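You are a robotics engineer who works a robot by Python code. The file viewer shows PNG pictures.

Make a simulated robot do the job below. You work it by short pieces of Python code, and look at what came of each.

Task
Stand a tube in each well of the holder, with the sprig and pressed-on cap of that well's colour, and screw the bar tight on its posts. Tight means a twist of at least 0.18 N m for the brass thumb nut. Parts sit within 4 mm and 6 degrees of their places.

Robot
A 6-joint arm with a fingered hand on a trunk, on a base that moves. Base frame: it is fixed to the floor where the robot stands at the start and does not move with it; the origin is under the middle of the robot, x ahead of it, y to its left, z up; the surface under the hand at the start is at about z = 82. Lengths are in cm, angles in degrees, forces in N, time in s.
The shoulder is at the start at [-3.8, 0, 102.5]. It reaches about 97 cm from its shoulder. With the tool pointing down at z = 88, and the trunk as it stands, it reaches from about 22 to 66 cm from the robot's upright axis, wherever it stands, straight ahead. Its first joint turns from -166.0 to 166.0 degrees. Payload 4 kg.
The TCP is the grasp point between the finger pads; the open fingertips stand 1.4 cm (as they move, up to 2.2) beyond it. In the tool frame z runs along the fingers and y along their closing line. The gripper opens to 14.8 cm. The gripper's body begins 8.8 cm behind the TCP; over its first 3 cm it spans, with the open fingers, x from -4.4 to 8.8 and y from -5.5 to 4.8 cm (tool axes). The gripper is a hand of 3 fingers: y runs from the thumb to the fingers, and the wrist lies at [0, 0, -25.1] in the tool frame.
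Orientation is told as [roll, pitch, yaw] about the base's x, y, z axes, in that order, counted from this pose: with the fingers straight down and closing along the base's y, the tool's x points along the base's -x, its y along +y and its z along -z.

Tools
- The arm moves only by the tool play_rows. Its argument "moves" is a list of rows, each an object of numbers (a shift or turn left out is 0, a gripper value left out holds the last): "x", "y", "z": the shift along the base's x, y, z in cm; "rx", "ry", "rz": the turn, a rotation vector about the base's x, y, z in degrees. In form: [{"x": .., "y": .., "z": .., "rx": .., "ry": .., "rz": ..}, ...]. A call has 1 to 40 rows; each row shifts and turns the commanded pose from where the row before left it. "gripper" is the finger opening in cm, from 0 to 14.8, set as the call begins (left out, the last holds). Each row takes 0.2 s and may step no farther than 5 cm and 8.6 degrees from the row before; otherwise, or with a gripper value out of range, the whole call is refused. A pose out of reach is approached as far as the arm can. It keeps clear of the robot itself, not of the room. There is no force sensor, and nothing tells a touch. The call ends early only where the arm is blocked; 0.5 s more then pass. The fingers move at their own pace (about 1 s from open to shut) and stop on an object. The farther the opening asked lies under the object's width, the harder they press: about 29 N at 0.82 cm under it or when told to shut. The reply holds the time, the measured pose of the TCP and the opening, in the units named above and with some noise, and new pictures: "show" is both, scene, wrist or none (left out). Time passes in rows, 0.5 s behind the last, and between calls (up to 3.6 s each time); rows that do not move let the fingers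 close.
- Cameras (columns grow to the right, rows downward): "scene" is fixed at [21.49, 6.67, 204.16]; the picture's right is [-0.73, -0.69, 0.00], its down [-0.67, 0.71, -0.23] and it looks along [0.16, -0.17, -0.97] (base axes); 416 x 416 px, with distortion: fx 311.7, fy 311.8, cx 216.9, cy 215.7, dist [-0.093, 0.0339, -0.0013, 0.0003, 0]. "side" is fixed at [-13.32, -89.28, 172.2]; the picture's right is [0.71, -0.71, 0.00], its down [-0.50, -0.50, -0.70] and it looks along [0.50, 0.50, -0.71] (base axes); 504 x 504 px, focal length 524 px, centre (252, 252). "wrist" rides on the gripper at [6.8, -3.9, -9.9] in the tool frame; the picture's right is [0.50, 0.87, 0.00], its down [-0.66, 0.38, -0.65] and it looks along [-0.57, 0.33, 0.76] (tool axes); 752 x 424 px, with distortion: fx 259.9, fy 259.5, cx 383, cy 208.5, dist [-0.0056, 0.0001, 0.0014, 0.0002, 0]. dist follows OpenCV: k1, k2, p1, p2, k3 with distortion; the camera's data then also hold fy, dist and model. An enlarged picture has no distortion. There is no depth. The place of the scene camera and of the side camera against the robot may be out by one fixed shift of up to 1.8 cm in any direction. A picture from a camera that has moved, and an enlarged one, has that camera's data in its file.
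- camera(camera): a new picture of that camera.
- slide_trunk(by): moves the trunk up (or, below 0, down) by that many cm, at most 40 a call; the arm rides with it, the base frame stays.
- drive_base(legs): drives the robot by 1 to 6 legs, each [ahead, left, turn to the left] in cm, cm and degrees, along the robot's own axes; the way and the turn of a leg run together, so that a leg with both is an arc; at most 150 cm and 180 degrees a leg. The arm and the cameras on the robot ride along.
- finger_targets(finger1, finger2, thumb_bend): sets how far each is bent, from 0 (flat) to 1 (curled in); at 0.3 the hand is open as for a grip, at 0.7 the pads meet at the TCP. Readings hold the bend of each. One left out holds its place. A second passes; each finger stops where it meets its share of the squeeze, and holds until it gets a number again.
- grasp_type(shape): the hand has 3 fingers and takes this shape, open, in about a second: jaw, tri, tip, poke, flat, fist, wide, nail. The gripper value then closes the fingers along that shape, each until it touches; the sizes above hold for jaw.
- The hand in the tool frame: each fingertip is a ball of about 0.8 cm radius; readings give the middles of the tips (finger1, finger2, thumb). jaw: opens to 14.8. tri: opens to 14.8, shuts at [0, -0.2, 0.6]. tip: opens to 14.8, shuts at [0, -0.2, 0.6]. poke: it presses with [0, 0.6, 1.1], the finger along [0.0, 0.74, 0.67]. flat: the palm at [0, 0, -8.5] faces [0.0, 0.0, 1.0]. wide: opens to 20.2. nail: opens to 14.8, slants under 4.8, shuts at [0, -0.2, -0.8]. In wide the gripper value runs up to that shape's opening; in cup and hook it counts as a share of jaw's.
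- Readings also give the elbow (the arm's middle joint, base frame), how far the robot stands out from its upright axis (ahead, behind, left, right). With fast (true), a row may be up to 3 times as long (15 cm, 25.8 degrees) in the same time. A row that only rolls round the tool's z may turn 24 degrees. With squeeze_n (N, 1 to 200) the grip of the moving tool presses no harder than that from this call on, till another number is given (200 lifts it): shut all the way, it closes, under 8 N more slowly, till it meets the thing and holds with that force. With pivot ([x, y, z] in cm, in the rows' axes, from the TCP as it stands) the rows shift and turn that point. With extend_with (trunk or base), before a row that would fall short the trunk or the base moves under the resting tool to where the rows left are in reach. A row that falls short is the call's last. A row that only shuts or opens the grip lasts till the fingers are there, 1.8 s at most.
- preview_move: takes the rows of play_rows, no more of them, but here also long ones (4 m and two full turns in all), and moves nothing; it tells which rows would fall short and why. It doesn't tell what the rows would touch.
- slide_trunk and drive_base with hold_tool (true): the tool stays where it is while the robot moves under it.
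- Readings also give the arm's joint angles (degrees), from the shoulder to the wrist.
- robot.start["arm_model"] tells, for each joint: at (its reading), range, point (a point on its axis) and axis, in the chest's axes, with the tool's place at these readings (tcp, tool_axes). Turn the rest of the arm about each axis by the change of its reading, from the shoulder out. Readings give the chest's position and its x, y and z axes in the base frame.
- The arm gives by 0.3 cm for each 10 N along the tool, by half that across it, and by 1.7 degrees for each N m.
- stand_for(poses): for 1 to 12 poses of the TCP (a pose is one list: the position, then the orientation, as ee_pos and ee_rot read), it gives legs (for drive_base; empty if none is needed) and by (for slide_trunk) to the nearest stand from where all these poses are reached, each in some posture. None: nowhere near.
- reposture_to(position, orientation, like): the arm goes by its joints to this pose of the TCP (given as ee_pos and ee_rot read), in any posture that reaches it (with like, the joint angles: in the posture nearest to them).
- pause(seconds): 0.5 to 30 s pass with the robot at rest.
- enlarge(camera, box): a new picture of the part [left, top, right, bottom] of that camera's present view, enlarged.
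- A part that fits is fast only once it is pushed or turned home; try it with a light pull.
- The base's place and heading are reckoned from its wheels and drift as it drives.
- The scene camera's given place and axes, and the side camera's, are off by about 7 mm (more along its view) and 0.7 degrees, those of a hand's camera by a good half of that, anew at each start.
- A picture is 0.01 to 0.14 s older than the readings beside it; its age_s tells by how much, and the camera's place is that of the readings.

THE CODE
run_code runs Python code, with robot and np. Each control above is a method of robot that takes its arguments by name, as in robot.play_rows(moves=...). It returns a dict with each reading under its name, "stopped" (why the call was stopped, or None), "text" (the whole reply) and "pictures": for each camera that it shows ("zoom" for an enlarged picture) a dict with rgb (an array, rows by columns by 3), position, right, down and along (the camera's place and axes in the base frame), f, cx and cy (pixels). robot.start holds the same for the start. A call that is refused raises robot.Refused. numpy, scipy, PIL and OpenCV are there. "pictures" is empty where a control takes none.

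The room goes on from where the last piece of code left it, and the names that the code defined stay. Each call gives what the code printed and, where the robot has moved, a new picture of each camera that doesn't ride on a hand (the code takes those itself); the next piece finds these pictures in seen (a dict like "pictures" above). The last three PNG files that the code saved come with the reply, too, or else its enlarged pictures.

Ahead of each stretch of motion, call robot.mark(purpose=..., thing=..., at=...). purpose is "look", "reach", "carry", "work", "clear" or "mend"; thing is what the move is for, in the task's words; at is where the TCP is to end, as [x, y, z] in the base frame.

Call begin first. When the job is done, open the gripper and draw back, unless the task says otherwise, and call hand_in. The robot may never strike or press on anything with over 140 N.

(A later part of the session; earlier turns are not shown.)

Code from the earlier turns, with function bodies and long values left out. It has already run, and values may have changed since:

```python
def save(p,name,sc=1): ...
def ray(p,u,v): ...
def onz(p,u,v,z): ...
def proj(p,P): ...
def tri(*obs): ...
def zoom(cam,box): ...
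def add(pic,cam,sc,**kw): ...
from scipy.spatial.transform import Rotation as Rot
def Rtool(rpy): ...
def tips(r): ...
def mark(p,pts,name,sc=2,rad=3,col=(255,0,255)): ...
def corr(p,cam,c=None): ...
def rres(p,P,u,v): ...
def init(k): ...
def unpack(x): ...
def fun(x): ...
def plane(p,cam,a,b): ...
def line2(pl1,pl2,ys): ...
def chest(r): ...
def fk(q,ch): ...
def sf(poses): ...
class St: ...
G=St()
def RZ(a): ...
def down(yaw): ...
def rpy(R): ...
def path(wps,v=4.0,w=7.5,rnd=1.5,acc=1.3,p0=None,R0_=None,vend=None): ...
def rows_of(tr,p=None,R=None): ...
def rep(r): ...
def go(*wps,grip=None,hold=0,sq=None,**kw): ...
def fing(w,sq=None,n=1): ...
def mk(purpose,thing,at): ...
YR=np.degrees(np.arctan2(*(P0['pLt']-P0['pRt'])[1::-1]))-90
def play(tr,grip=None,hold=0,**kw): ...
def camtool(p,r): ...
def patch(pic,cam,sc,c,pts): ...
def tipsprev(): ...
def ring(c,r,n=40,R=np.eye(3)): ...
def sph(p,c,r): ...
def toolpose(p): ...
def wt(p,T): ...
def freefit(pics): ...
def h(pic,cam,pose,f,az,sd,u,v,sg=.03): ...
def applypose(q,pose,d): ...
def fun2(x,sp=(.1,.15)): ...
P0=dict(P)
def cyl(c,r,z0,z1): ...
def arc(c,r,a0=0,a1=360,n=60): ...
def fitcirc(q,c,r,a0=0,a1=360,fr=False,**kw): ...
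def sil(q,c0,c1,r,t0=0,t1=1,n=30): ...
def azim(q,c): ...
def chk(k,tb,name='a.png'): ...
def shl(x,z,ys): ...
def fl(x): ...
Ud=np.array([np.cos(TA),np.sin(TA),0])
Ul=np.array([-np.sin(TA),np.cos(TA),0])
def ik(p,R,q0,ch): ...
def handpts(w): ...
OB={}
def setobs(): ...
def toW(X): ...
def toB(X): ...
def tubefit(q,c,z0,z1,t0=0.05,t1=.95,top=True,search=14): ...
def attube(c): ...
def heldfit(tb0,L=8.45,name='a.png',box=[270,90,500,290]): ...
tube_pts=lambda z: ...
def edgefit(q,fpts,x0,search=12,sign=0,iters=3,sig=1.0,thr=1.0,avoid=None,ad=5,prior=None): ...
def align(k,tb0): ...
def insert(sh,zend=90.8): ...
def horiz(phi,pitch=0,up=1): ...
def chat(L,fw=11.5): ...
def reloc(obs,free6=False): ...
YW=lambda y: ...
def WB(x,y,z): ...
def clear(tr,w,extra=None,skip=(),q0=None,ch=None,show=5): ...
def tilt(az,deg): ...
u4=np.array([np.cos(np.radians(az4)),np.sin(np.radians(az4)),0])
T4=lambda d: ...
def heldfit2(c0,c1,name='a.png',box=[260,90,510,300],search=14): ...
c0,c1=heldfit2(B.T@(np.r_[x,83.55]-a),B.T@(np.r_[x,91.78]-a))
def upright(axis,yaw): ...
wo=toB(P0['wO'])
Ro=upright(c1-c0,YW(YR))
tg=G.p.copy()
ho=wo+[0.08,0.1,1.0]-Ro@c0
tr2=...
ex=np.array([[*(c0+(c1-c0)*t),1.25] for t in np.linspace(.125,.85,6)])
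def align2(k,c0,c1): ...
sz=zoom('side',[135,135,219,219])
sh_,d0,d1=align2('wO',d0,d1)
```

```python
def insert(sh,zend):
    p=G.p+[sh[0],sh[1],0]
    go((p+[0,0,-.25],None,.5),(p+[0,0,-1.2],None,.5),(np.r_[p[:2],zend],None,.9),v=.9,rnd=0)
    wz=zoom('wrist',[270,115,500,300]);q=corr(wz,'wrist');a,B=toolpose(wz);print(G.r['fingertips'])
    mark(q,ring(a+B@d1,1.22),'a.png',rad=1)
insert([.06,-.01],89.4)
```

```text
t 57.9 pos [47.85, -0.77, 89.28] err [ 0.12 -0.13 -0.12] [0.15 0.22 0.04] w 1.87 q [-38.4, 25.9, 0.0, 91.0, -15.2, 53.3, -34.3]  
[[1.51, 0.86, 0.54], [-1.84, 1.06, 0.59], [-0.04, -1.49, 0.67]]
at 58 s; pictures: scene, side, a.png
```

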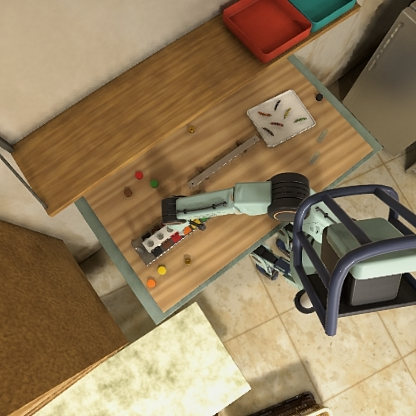

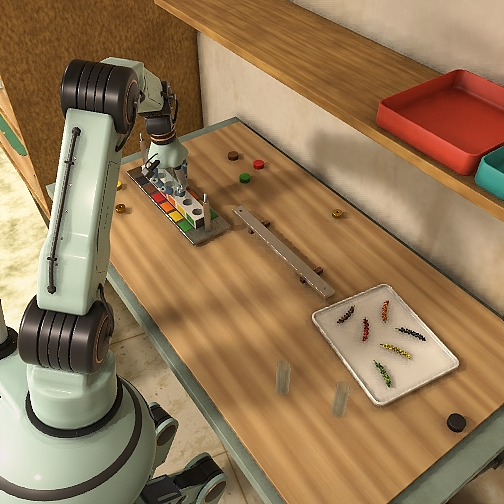

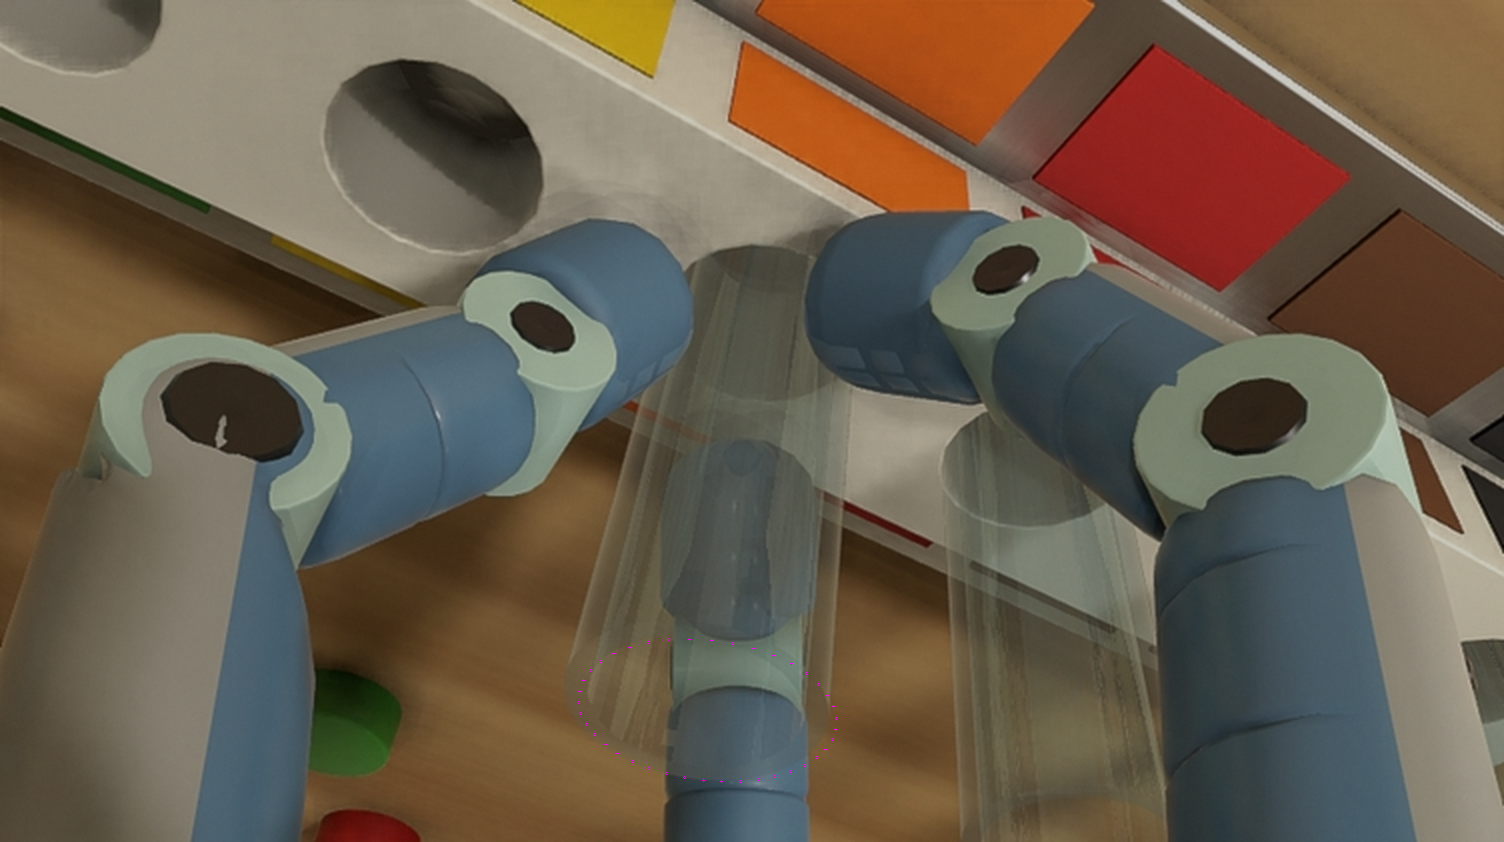

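```python
OB.pop('t4');OB['tO']=(*P0['wO'][:2],1.35,93.1)
mk('clear','tube',(G.p[0],G.p[1],98));fing(4.8)
t5=toB(P0['t5t']);tg=np.r_[t5[:2],89.6]
tr=path([(np.r_[G.p[:2],98.5],None),((41,-12,100.5),down(-9)),(tg+[1,3,9],None),(tg+[0,0,5],None,3),(tg,None,2)],rnd=1.3)
_=clear(tr,5.2)
mk('reach','tube',tg);play(tr,grip=5.2)
x,a,B=attube(t5);print('offset to grip centre',x-(a+B@[-.1,.05,.6])[:2])
sz=zoom('side',[125,130,225,230]);mark(corr(sz,'side'),np.vstack([ring([*P0[k][:2],93.0],1.22) for k in('wK','wB','wR','wO')]),'b.png',rad=1)
```

```text
t 59.0 pos [47.8, -0.88, 89.35] err [ 0.07 -0.24 -0.05] [-0.05  0.25  0.02] w 4.7 q [-38.4, 25.9, 0.0, 91.0, -15.2, 53.4, -34.3]  
23 rows; ikerr 0.00 far 57.5 qmin [ -39.  -15.   87.  -15.   41. -137.] qmax [ 48.  25. 130.  12.  64. -34.] dq 9.0 [('tO', (0.95, 1)), ('t5', (1.38, 20)), ('block', (1.43, 0)), ('tR', (1.58, 1)), ('studR', (3.78, 7))]
t 64.0 pos [26.94, -56.24, 89.61] err [-0.05  0.05  0.01] [-0.17  0.23  0.1 ] w 5.12 q [46.8, 2.1, 0.0, 130.4, 11.7, 40.7, -136.3]  
tube [ 26.99 -56.53] 0.26 1.0 tool [ 27.   -56.46  89.63] offset [-0.01 -0.07]
offset to grip centre [-0.11 -0.1 ]
at 64 s; pictures: scene, side, a.png, b.png
```

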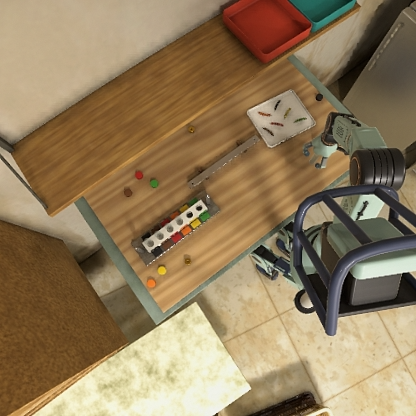

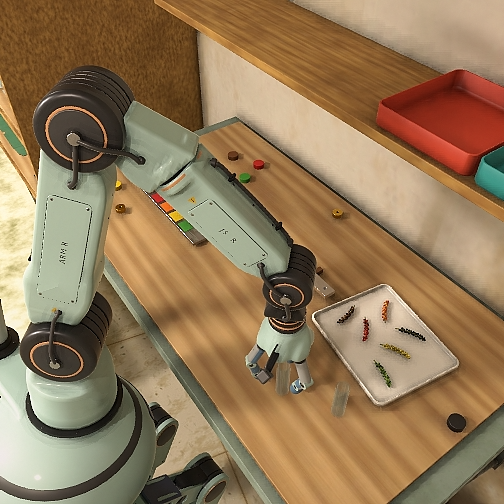

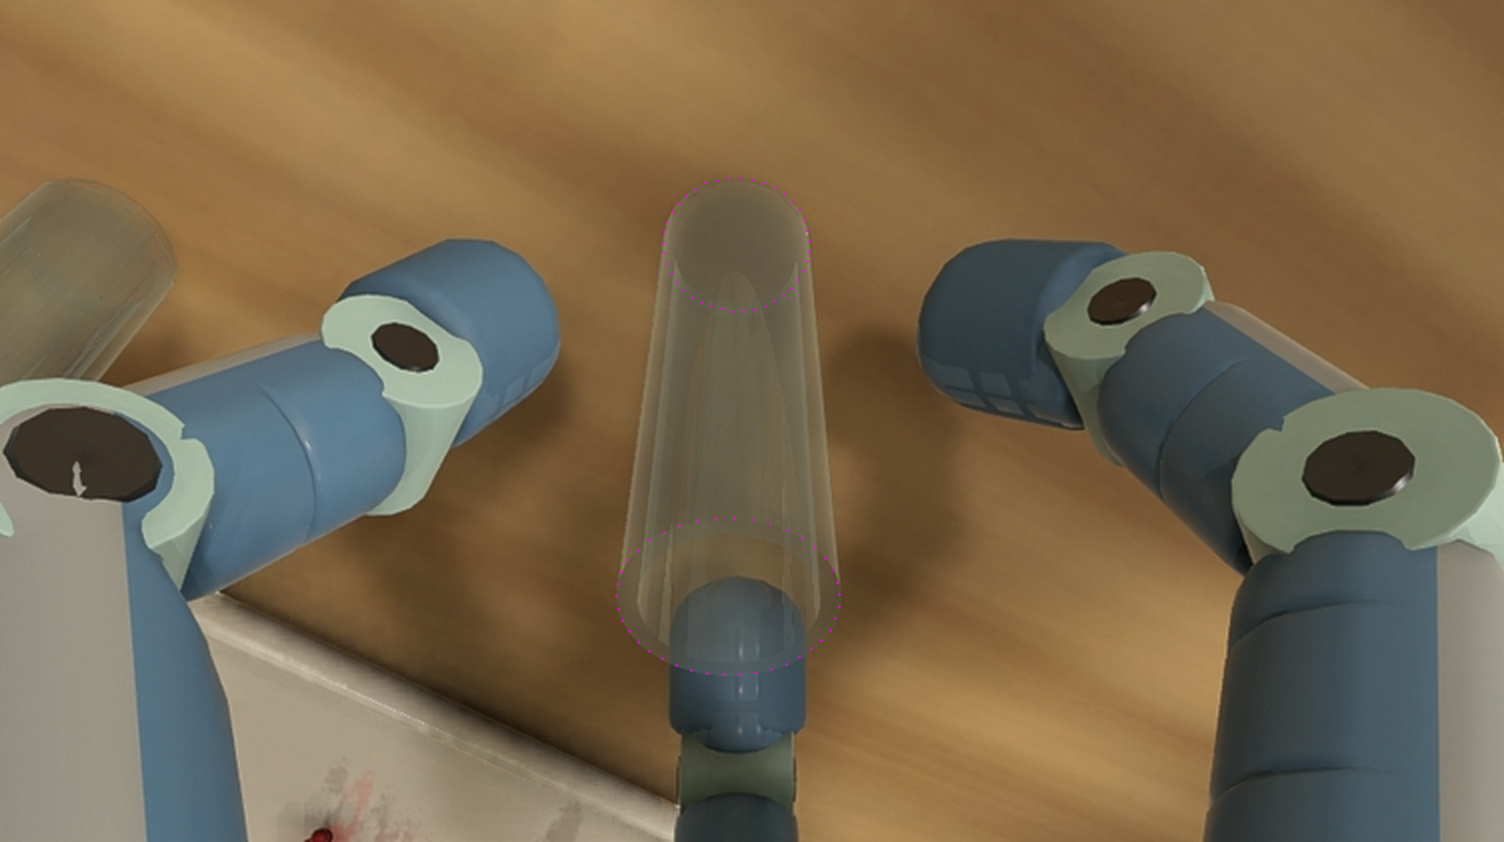

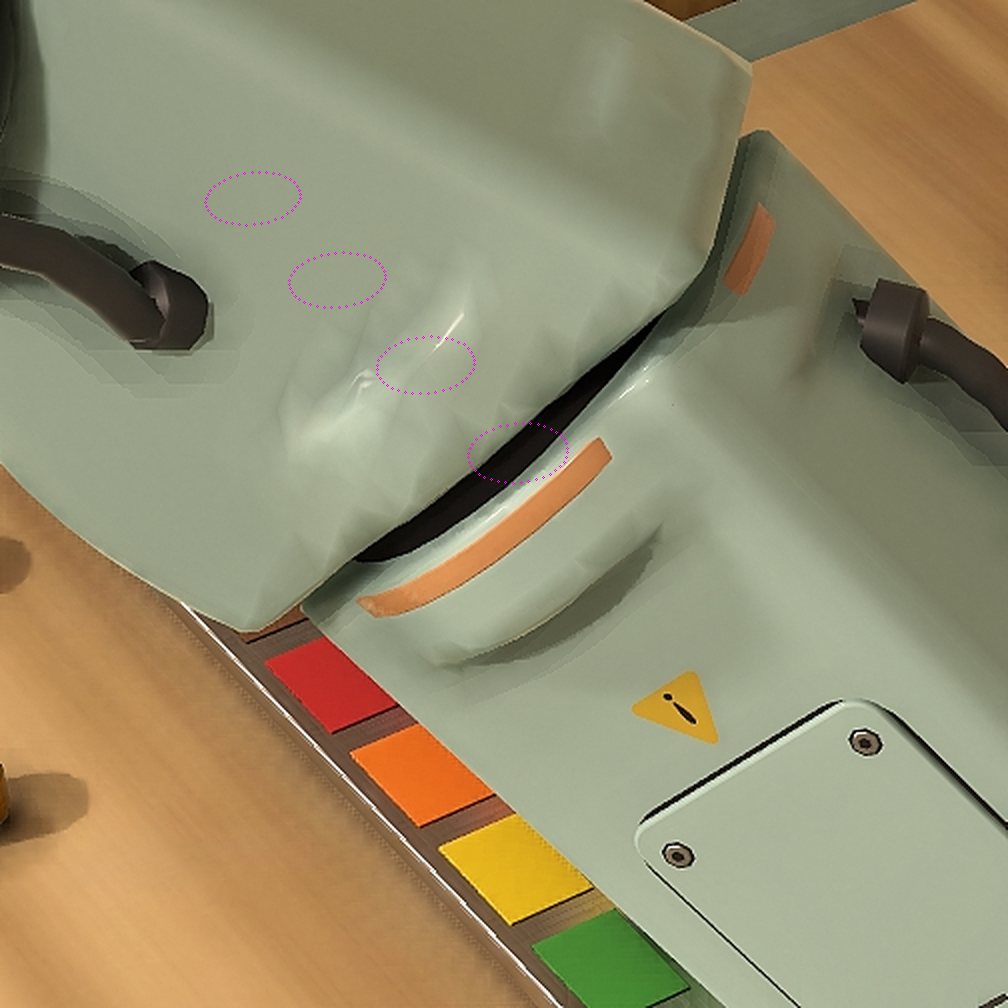

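```python
play([(G.p+[-.08,-.08,0],G.R)],grip=0,hold=5,squeeze_n=7);print(G.r['fingertips'])
a,B=toolpose(zoom('wrist',[260,90,510,300]))
c0,c1=heldfit2(np.r_[-.05,0,a[2]-83.55],np.r_[-.1,0,a[2]-91.78],name='b.png')
wy=toB(P0['wY']);Ry=down(YW(YR));ho=wy+[-0.03,0.1,.9]-Ry@c0;tg=G.p.copy()
tr2=path([(tg+[0,0,5],None),(ho-7*Ud-20*Ul+[0,0,5.5],Ry),(ho-4.5*Ud-7*Ul+[0,0,5.5],None),(ho+[0,0,3.5],None,2.5),(ho,None,1.2)],rnd=1.0)
ex=np.array([[*(c0+(c1-c0)*t),1.25] for t in np.linspace(.125,.85,6)])
Q,best,_=clear(tr2,2.4,extra=ex,skip=('t5',),show=8)
assert min(v[0] for k,v in best.items() if k!='table')>.5
mk('carry','tube',(wy[0],wy[1],91));play(tr2)
sh_,d0,d1=align2('wY',c0,c1)
```

```text
t 65.7 pos [27.11, -56.53, 89.51] err [ 0.2  -0.16 -0.09] [-0.17  0.23  0.1 ] w 1.81 q [47.0, 2.2, 0.0, 130.3, 11.8, 40.6, -136.5]  
[[1.86, 1.03, 0.63], [-1.56, 0.91, 0.66], [0.0, -1.47, 0.56]]
foot [0.09 0.08 6.11] top [ 0.06  0.4  -2.12] 0.23 0.62 axis in base [0.01 0.04 1.  ]
22 rows; ikerr 0.00 far 56.4 qmin [ -33.  -14.   90.   -7.   42. -137.] qmax [ 48.  19. 131.  12.  64. -45.] dq 9.0 [('block', (0.67, 21)), ('table', (0.88, 0)), ('tO', (1.7, 21)), ('studR', (2.91, 21)), ('postR', (3.09, 15)), ('base', (3.47, 21)), ('t6', (4.77, 0)), ('tR', (5.66, 21))]
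t 70.5 pos [47.47, -5.18, 94.15] err [ 0.02 -0.04 -0.2 ] [-0.05  0.31  0.04] w 1.83 q [-32.4, 19.8, 0.0, 91.4, -6.6, 60.0, -45.7]  
well [47.58 -5.1 ] 0.26 0.98 tube [0.21 0.15 6.11] [ 0.07  0.45 -2.12] 0.39 0.42 foot [47.37 -5.23 87.92] axis [0.03 0.04 1.  ] shift [0.21 0.13]
at 71 s; pictures: scene, side, b.png, a.png
```

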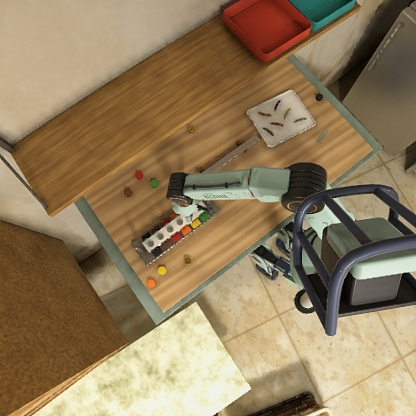

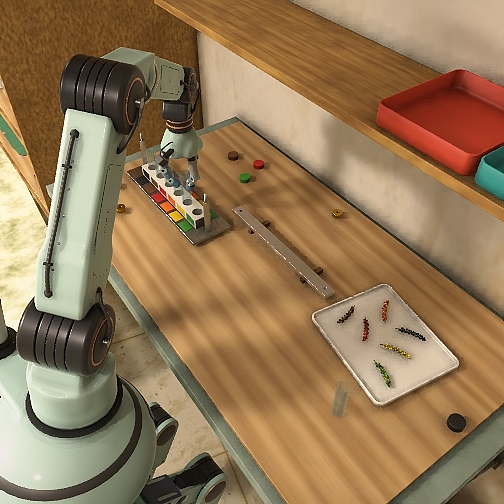

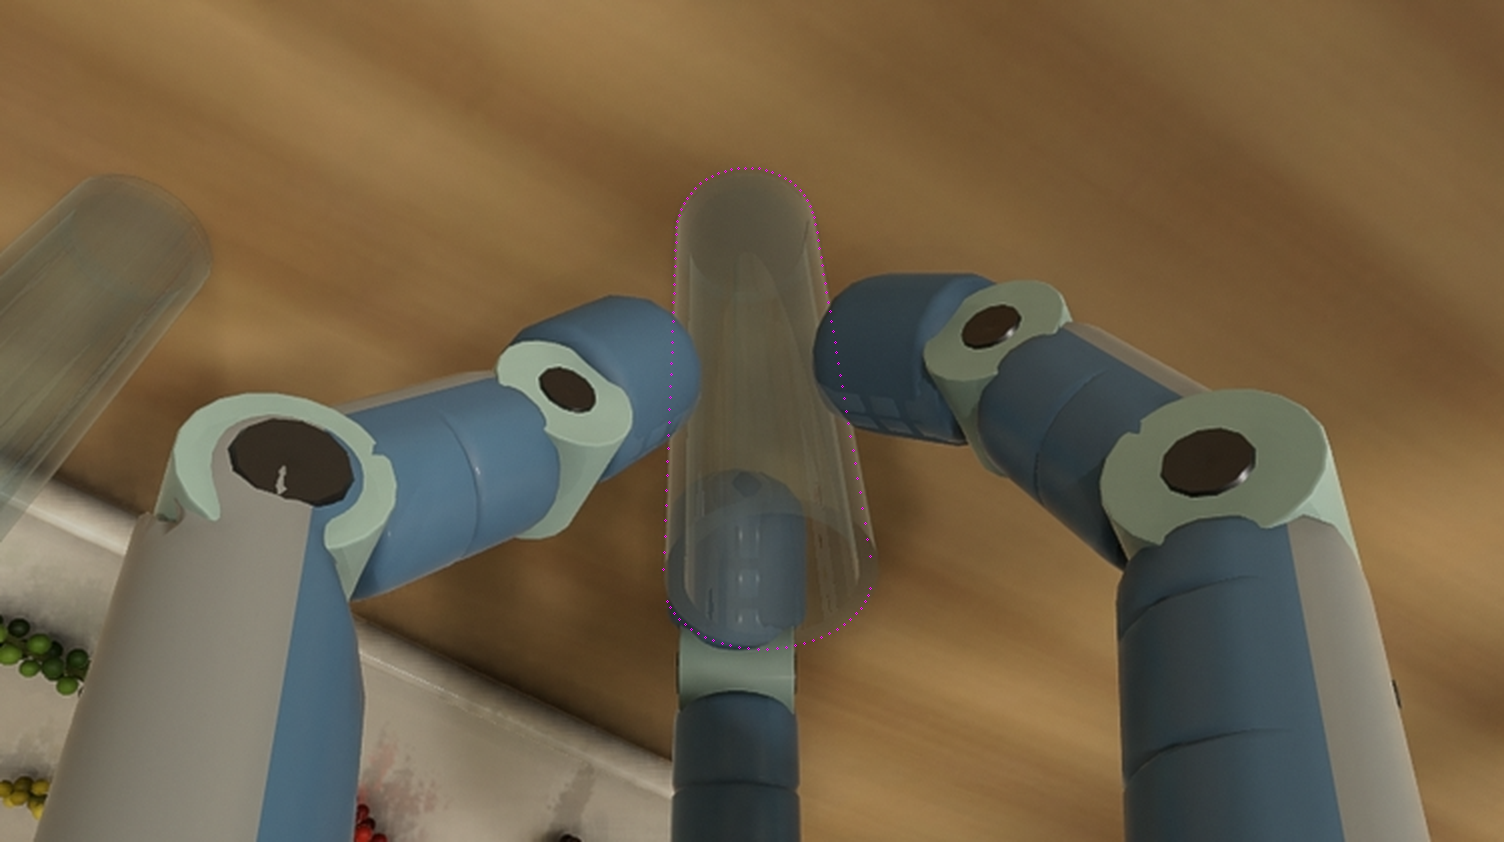

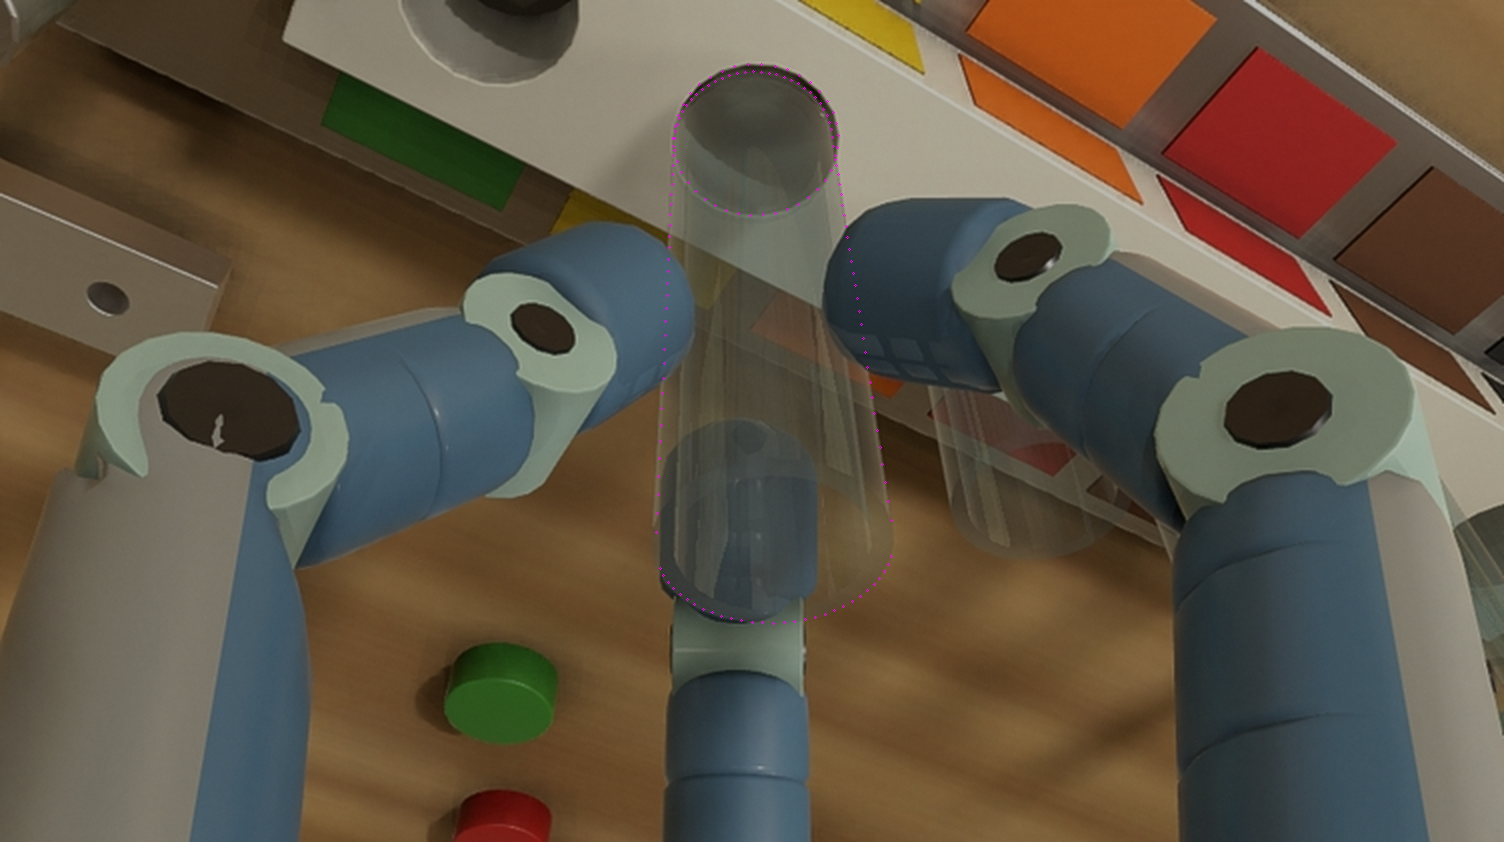

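```python
def recentre(sh,d0,d1,yaw,dz):
    Rn=upright(d1-d0,yaw);foot=G.p+G.R@d0+[sh[0],sh[1],dz];go((foot-Rn@d0,Rn),v=.6,w=3)
recentre(sh_,d0,d1,YW(YR),0.0)
sh_,d0,d1=align2('wY',d0,d1)
sz=zoom('side',[145,140,229,224]);mark(corr(sz,'side'),np.vstack([ring([*P0[k][:2],93.0],1.22) for k in('wK','wB','wR','wO')]),'b.png',rad=1)
```

```text
t 71.3 pos [47.61, -5.28, 94.24] err [ 0.09 -0.07 -0.1 ] [-0.12 -0.2  -0.04] w 1.83 q [-31.9, 18.3, 0.0, 93.7, -5.8, 56.8, -46.5]  
well [47.45 -5.12] 0.26 0.98 tube [0.23 0.12 6.11] [ 0.07  0.45 -2.12] 0.37 0.6 foot [47.44 -5.14 88.01] axis [0. 0. 1.] shift [0.01 0.01]
at 71 s; pictures: scene, side, a.png, b.png
```

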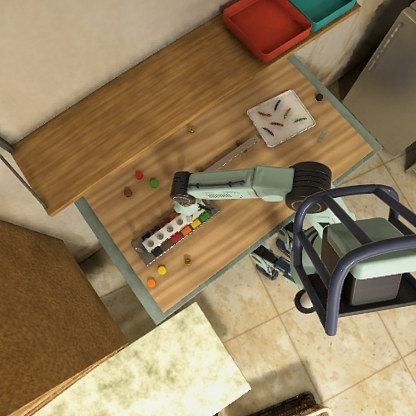

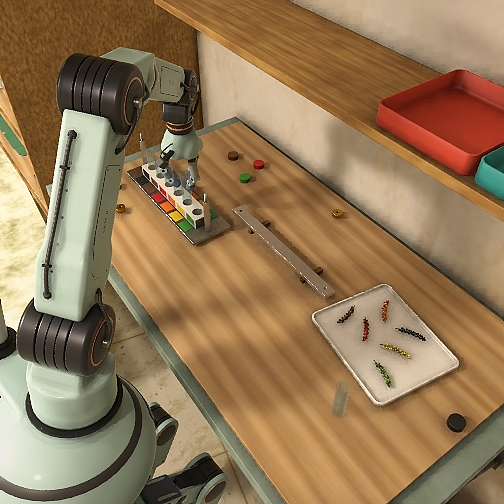

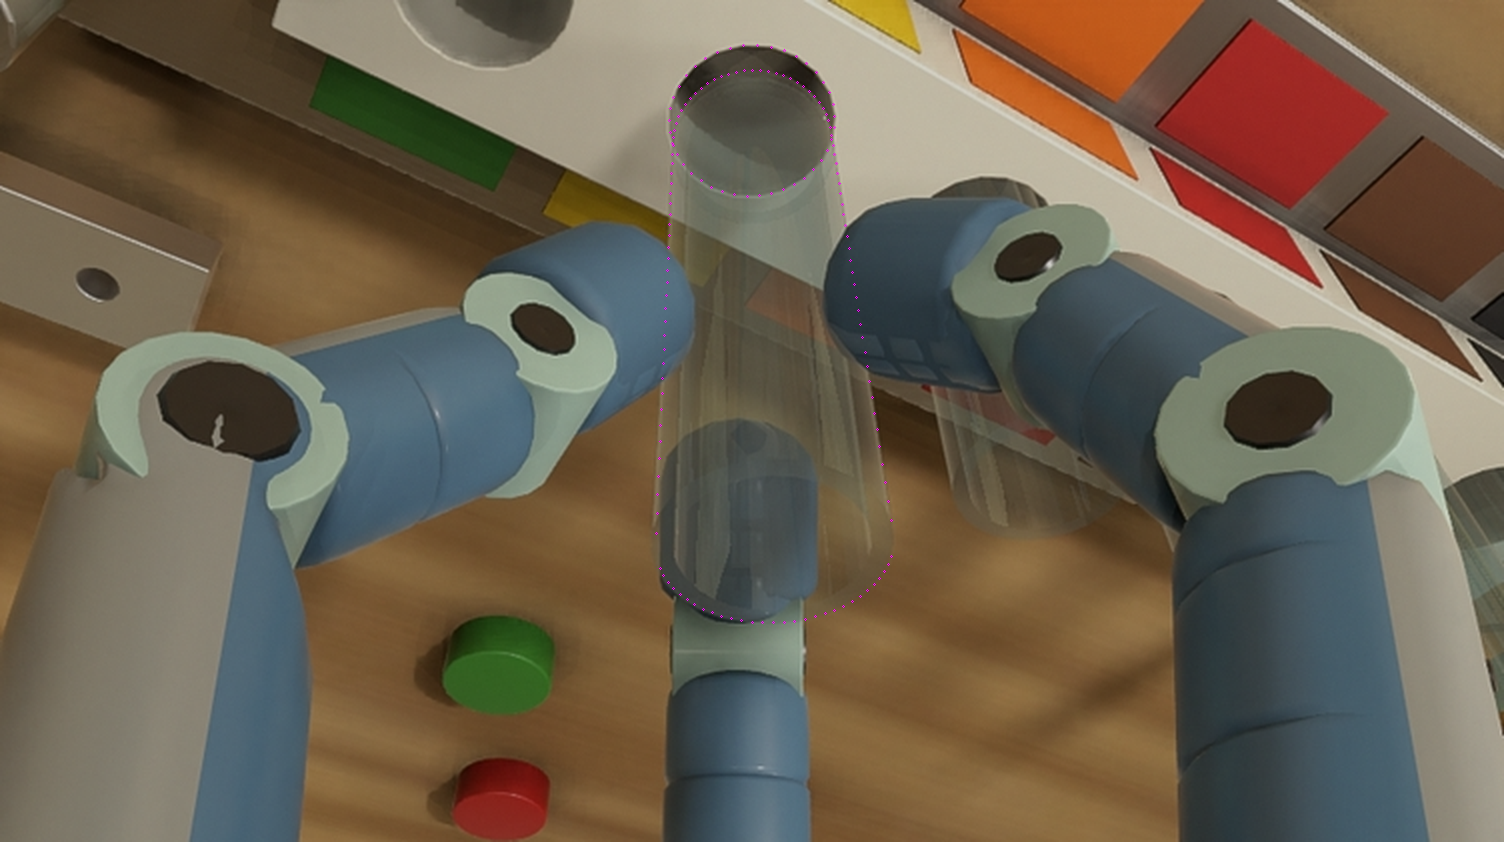

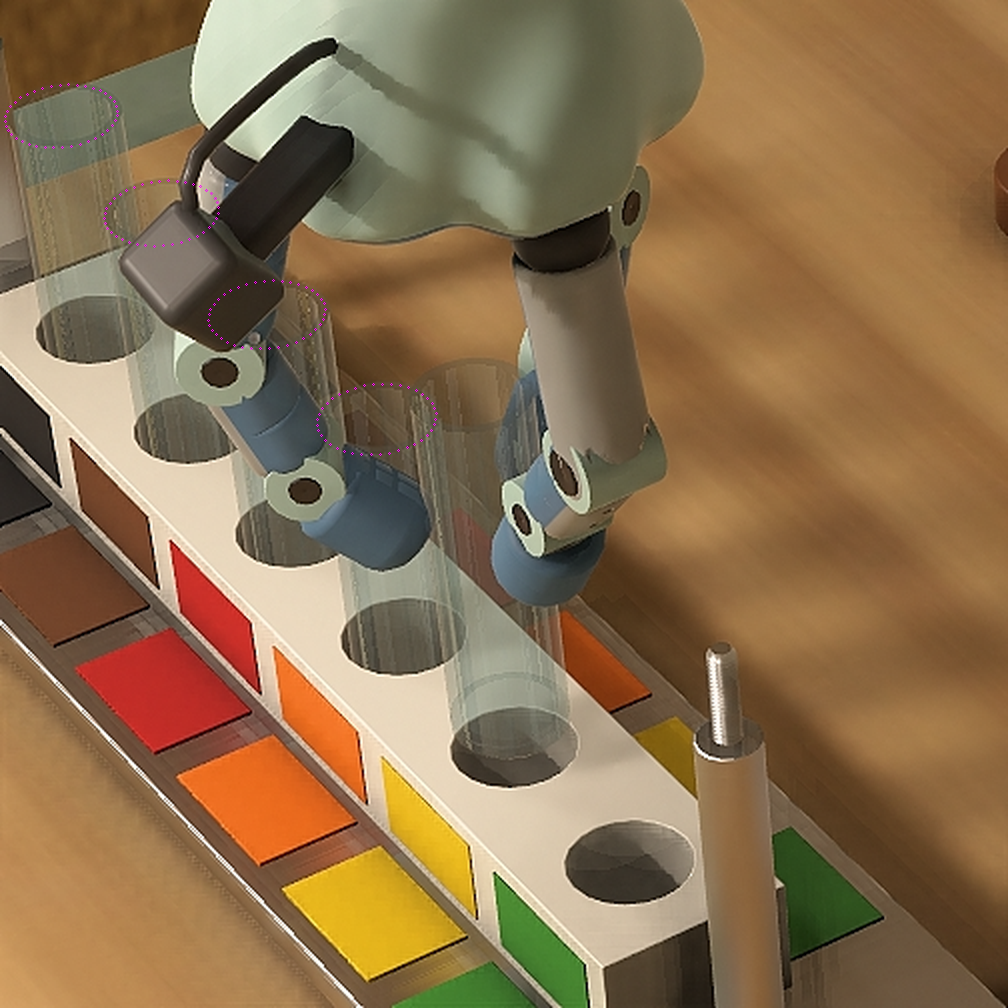

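```python
insert(sh_,91.15)
OB.pop('t5');OB['tY']=(*P0['wY'][:2],1.25,93.0)
wg=toB(P0['wG'])
for dy in(-32,-29,-26,26,29,32):
    for w in (2.1,3.6):
        Q,b,_=clear([(np.r_[wg[:2],z],down(YW(YR)+dy)) for z in (96,95,94,93,92.4)],w,show=0);print(dy,w,[(k,b[k]) for k in('tY','postR','studR')])
```

```text
t 72.7 pos [47.49, -5.35, 91.11] err [-0.05 -0.15 -0.04] [-0.12 -0.2   0.06] w 1.87 q [-31.5, 20.4, 0.0, 95.7, -6.0, 52.7, -46.5]  
[[1.84, 1.06, 0.48], [-1.56, 0.91, 0.66], [0.0, -1.47, 0.56]]
-32 2.1 [('tY', (-0.18, 4)), ('postR', (0.53, 3)), ('studR', (0.95, 1))]
-32 3.6 [('tY', (-0.17, 4)), ('postR', (0.53, 4)), ('studR', (0.95, 2))]
-29 2.1 [('tY', (0.01, 4)), ('postR', (0.34, 4)), ('studR', (0.76, 4))]
-29 3.6 [('tY', (0.03, 4)), ('postR', (0.33, 4)), ('studR', (0.75, 2))]
-26 2.1 [('tY', (0.2, 4)), ('postR', (0.12, 4)), ('studR', (0.54, 2))]
-26 3.6 [('tY', (0.22, 4)), ('postR', (0.13, 4)), ('studR', (0.55, 2))]
26 2.1 [('tY', (0.13, 4)), ('postR', (0.04, 4)), ('studR', (0.46, 4))]
26 3.6 [('tY', (0.14, 4)), ('postR', (0.05, 4)), ('studR', (0.47, 4))]
29 2.1 [('tY', (-0.06, 4)), ('postR', (0.25, 4)), ('studR', (0.67, 4))]
29 3.6 [('tY', (-0.05, 4)), ('postR', (0.25, 4)), ('studR', (0.67, 4))]
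32 2.1 [('tY', (-0.25, 4)), ('postR', (0.45, 3)), ('studR', (0.87, 1))]
32 3.6 [('tY', (-0.24, 4)), ('postR', (0.45, 4)), ('studR', (0.87, 4))]
at 73 s; pictures: scene, side, a.png
```

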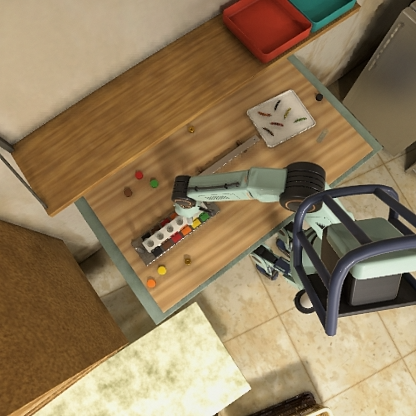

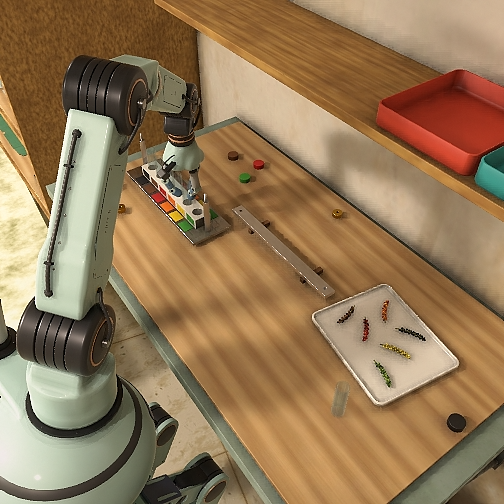

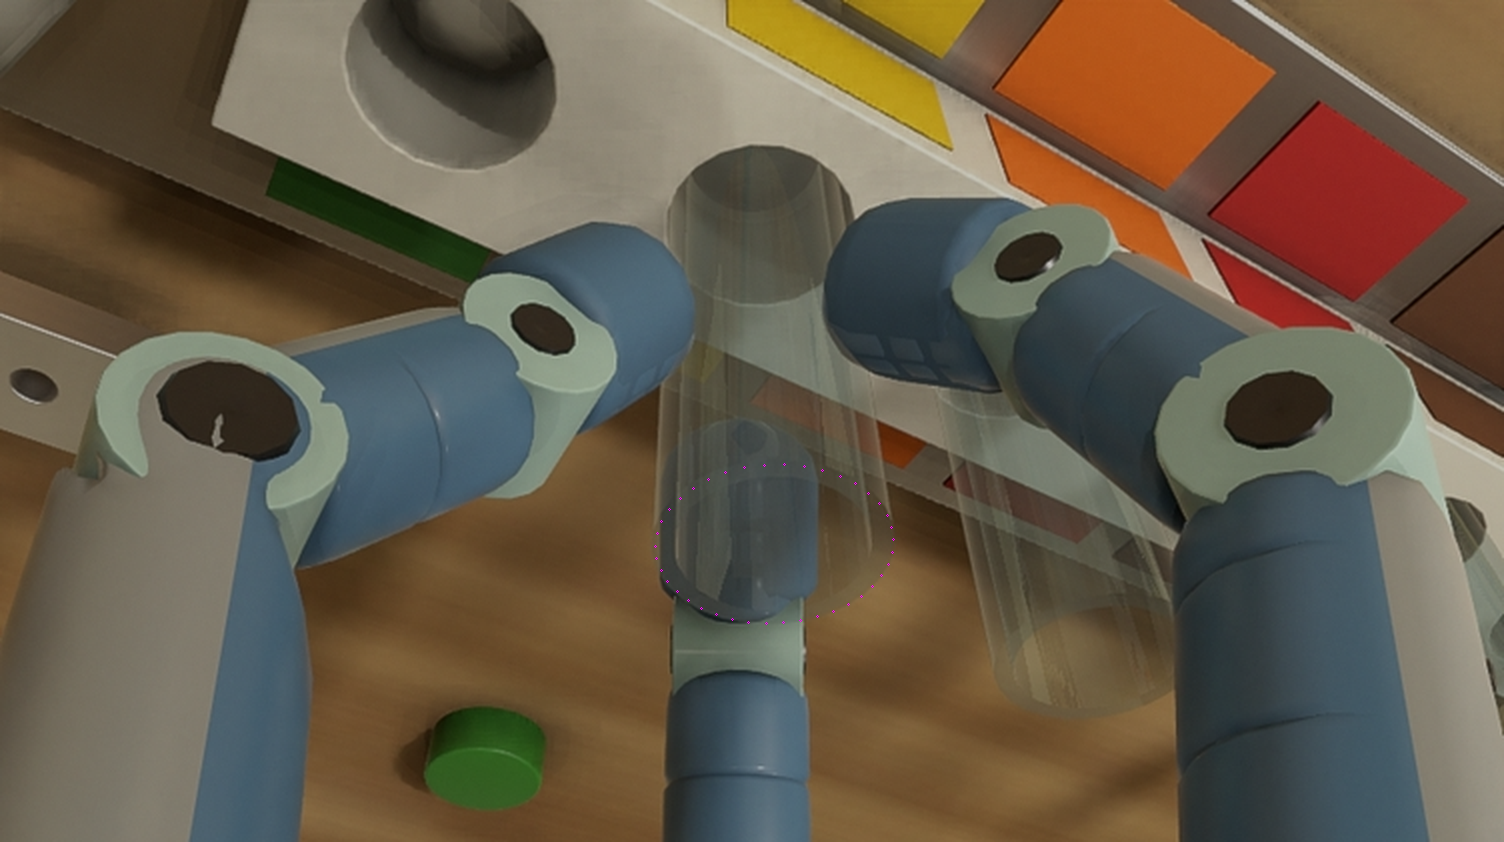

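```python
mk('clear','tube',(G.p[0],G.p[1],99));fing(4.4)
t6=toB(P0['t6t']);tg=np.r_[t6[:2]+[-.1,-.1],91.4];YG=YW(YR)-27
tr=path([(np.r_[G.p[:2],99.5],None),((40,-16,101),down(-20)),(tg+[1,3,8],down(YG)),(tg+[0,0,4],None,3),(tg,None,2)],rnd=1.3)
_=clear(tr,4.8)
mk('reach','tube',tg);play(tr,grip=4.8)
x,a,B=attube(t6);print('offset to grip centre',x-(a+B@[-.05,.15,.6])[:2])
```

```text
t 73.8 pos [47.5, -5.36, 91.12] err [-0.04 -0.16 -0.03] [-0.12 -0.2   0.06] w 4.53 q [-31.5, 20.4, 0.0, 95.7, -6.0, 52.7, -46.5]  
23 rows; ikerr 0.00 far 56.0 qmin [ -32.  -11.   91.   -6.   50. -114.] qmax [ 53.  20. 122.  11.  63. -43.] dq 7.6 [('tY', (1.08, 1)), ('t6', (1.11, 21)), ('studR', (1.49, 0)), ('tO', (1.77, 1)), ('postR', (2.07, 0))]
t 78.8 pos [30.95, -66.25, 91.38] err [ 0.12  0.15 -0.02] [-0.02  0.14  0.04] w 4.86 q [52.6, 13.5, 0.0, 110.9, 11.1, 49.5, -113.4]  
tube [ 30.98 -66.44] 0.24 0.76 tool [ 30.85 -66.3   91.39] offset [ 0.13 -0.14]
offset to grip centre [ 0.01 -0.24]
at 79 s; pictures: scene, side, a.png
```

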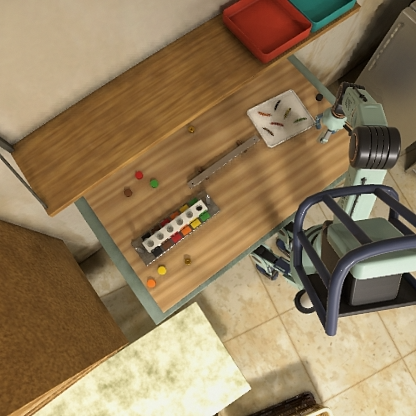

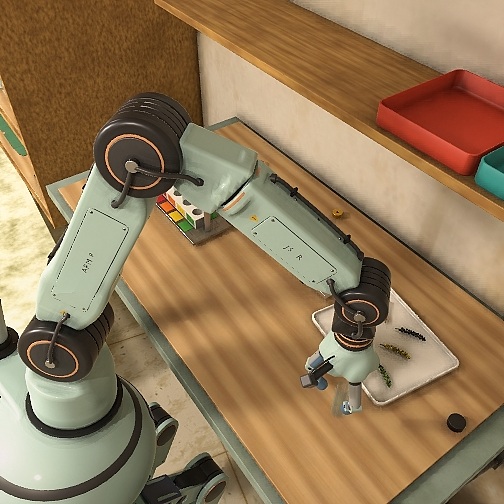

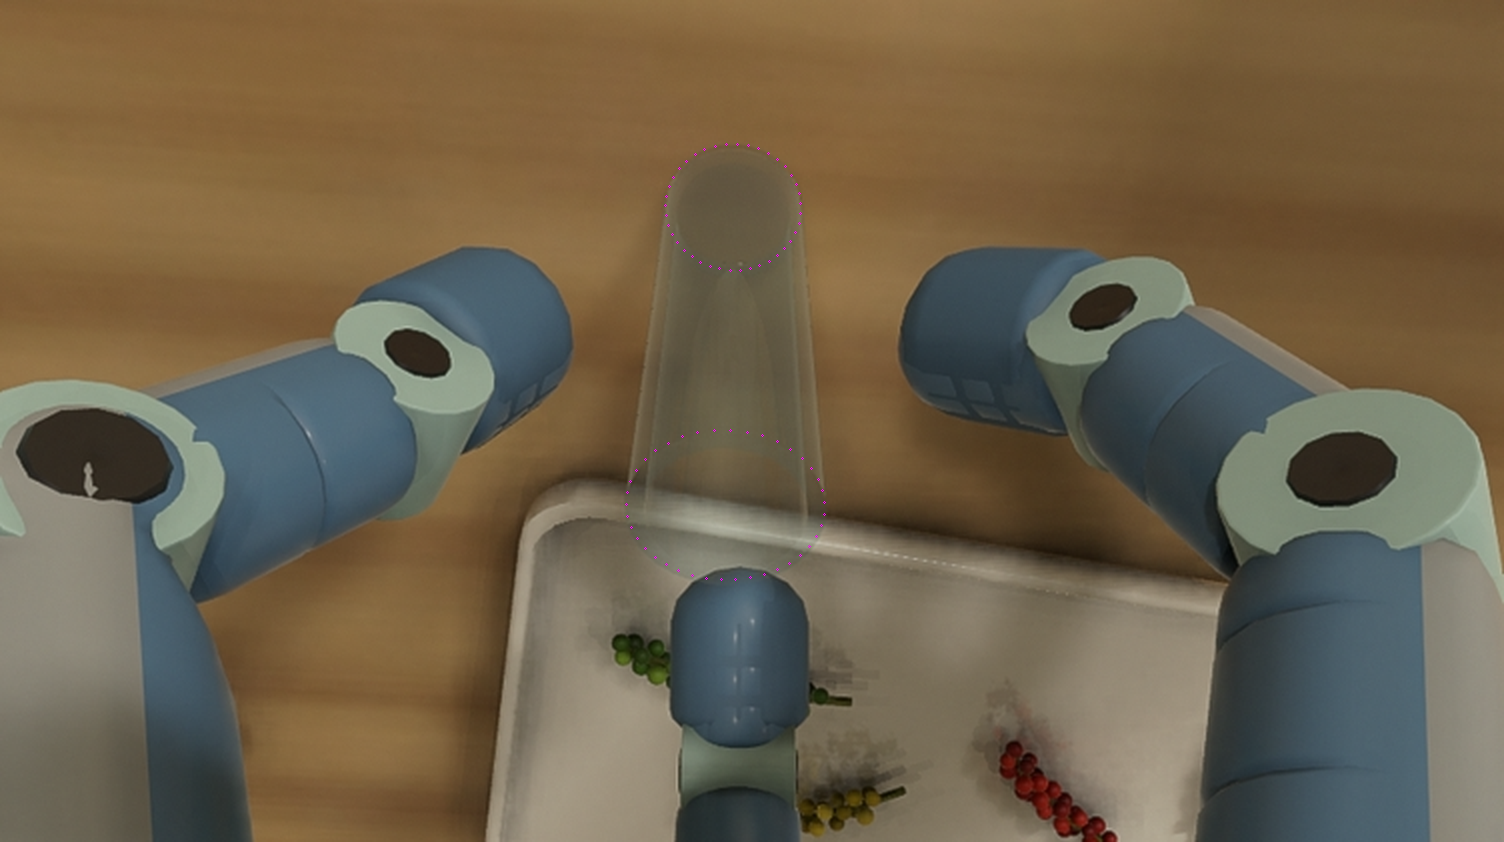

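```python
play([(G.p+[0.0,-.22,0],G.R)],grip=0,hold=5,squeeze_n=7);print(G.r['fingertips'])
a,B=toolpose(zoom('wrist',[260,90,510,300]))
c0,c1=heldfit2(np.r_[-.05,0.1,a[2]-83.55],np.r_[-.05,.2,a[2]-91.78],name='b.png')
Rg=upright(c1-c0,YG);ho=wg+[0.05,0.1,1.0]-Rg@c0;tg=G.p.copy()
tr2=path([(tg+[0,0,5],None),(ho-11*Ud-16*Ul+[0,0,4],Rg),(ho-6*Ud-1*Ul+[0,0,4],None),(ho+[0,0,3],None,2.5),(ho,None,1.2)],rnd=.8)
ex=np.array([[*(c0+(c1-c0)*t),1.25] for t in np.linspace(.125,.85,6)])
Q,best,_=clear(tr2,2.1,extra=ex,skip=('t6',),show=8)
```

```text
t 80.5 pos [30.82, -66.6, 91.2] err [-0.01  0.02 -0.2 ] [-0.16  0.12  0.04] w 2.05 q [52.8, 13.8, 0.0, 110.4, 11.1, 49.7, -113.6]  
[[1.6, 0.91, 0.53], [-1.76, 0.97, 0.43], [0.0, -1.49, 0.61]]
foot [-0.08  0.18  7.79] top [-0.09  0.28 -0.44] 0.24 0.77 axis in base [0.01 0.01 1.  ]
23 rows; ikerr 0.00 far 53.8 qmin [ -33.  -17.   96.   -6.   51. -114.] qmax [ 54.  13. 130.  11.  63. -19.] dq 9.4 [('block', (0.77, 22)), ('studR', (0.93, 22)), ('table', (1.03, 0)), ('postR', (1.88, 22)), ('tY', (1.97, 21)), ('base', (3.57, 22)), ('tO', (5.17, 22)), ('bar', (8.63, 22))]
at 80 s; pictures: scene, side, b.png
```

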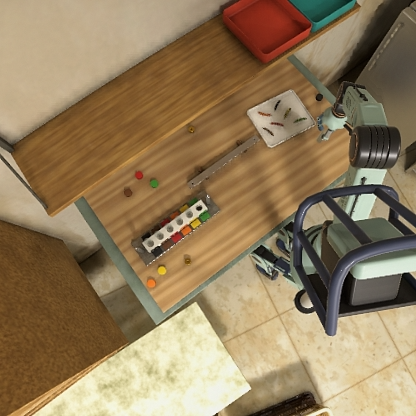

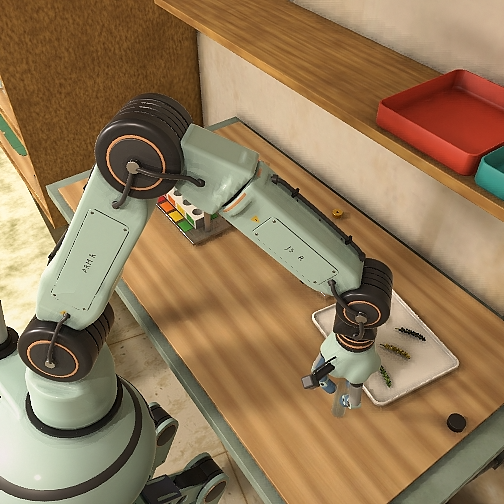

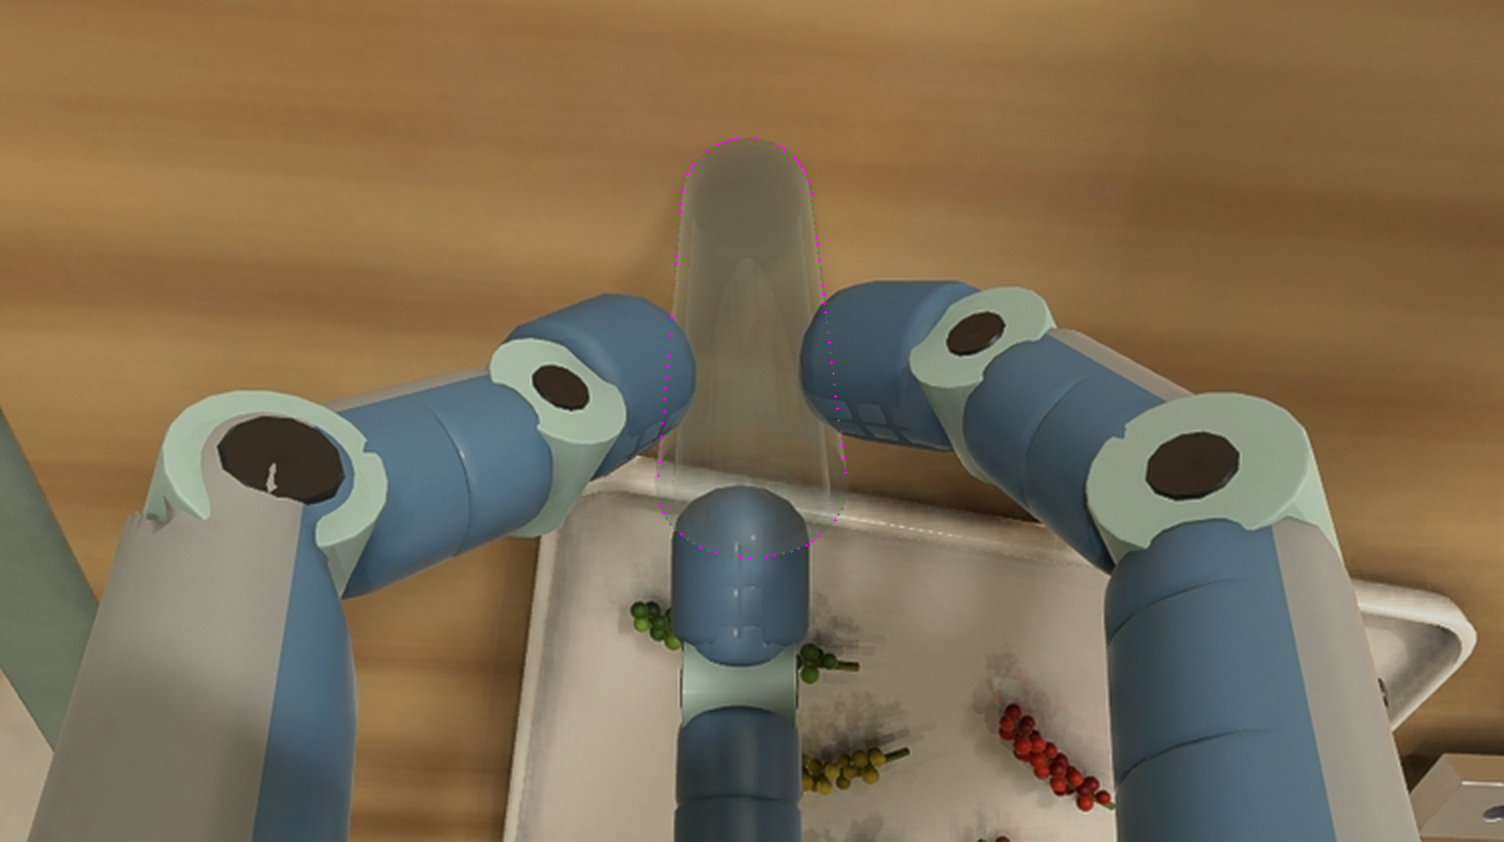

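```python
mk('carry','tube',(wg[0],wg[1],92.8));play(tr2)
def align2(k,c0,c1,box=[270,105,500,290]):
    wz=zoom('wrist',box);q=corr(wz,'wrist');a,B=toolpose(wz)
    wc=toB(P0[k]);w,e,fr=fitcirc(q,wc,1.31,search=16)
    def f(x):
        p0=a+B@[x[0],x[1],c0[2]];p1=a+B@[x[2],x[3],c1[2]];ax=(p1-p0)/np.linalg.norm(p1-p0);d=q['position']-p0;d-=ax*(d@ax);d/=np.linalg.norm(d);e=np.cross(ax,d)
        def ar(c,a0,a1):
            t=np.radians(np.linspace(a0,a1,30))[:,None];g=lambda t:c+1.22*(np.cos(t)*d+np.sin(t)*e);return g(t),g(t+.01)
        A,B1=sil(q,p0,p1,1.22,.02,.98,30);A2,B2=ar(p0,-80,80);A3,B3=ar(p1,100,260)
        return np.vstack([A,A2,A3]),np.vstack([B1,B2,B3])
    x,e2,fr2,E=edgefit(q,f,[*c0[:2],*c1[:2]],search=8,thr=.3,avoid=proj(q,ring([*w,wc[2]],1.31,400)),ad=3)
    c0=np.r_[x[:2],c0[2]];c1=np.r_[x[2:],c1[2]];foot=a+B@c0
    print('well',w,e,fr,'tube',c0,c1,round(e2,2),round(fr2,2),'foot',foot,'axis',B@(c1-c0)/8.2,'shift',w-foot[:2])
    mark(q,np.vstack([f(x)[0],ring([*w,wc[2]],1.31)]),'a.png',rad=1);return w-foot[:2],c0,c1
sh_,d0,d1=align2('wG',c0,c1)
sz=zoom('side',[155,150,239,234]);save(sz,'b.png',2)
```

```text
t 85.5 pos [46.53, -9.86, 95.94] err [ 0.06 -0.13 -0.19] [-0.03  0.14  0.14] w 2.1 q [-28.4, 13.5, 0.0, 97.5, -5.5, 59.0, -23.3]  
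well [46.85 -9.57] 0.26 1.0 tube [0.03 0.12 7.79] [-0.18  0.31 -0.44] 0.53 0.54 foot [46.63 -9.67 88.25] axis [ 0.03 -0.01  1.  ] shift [0.22 0.1 ]
at 85 s; pictures: scene, side, a.png, b.png
```

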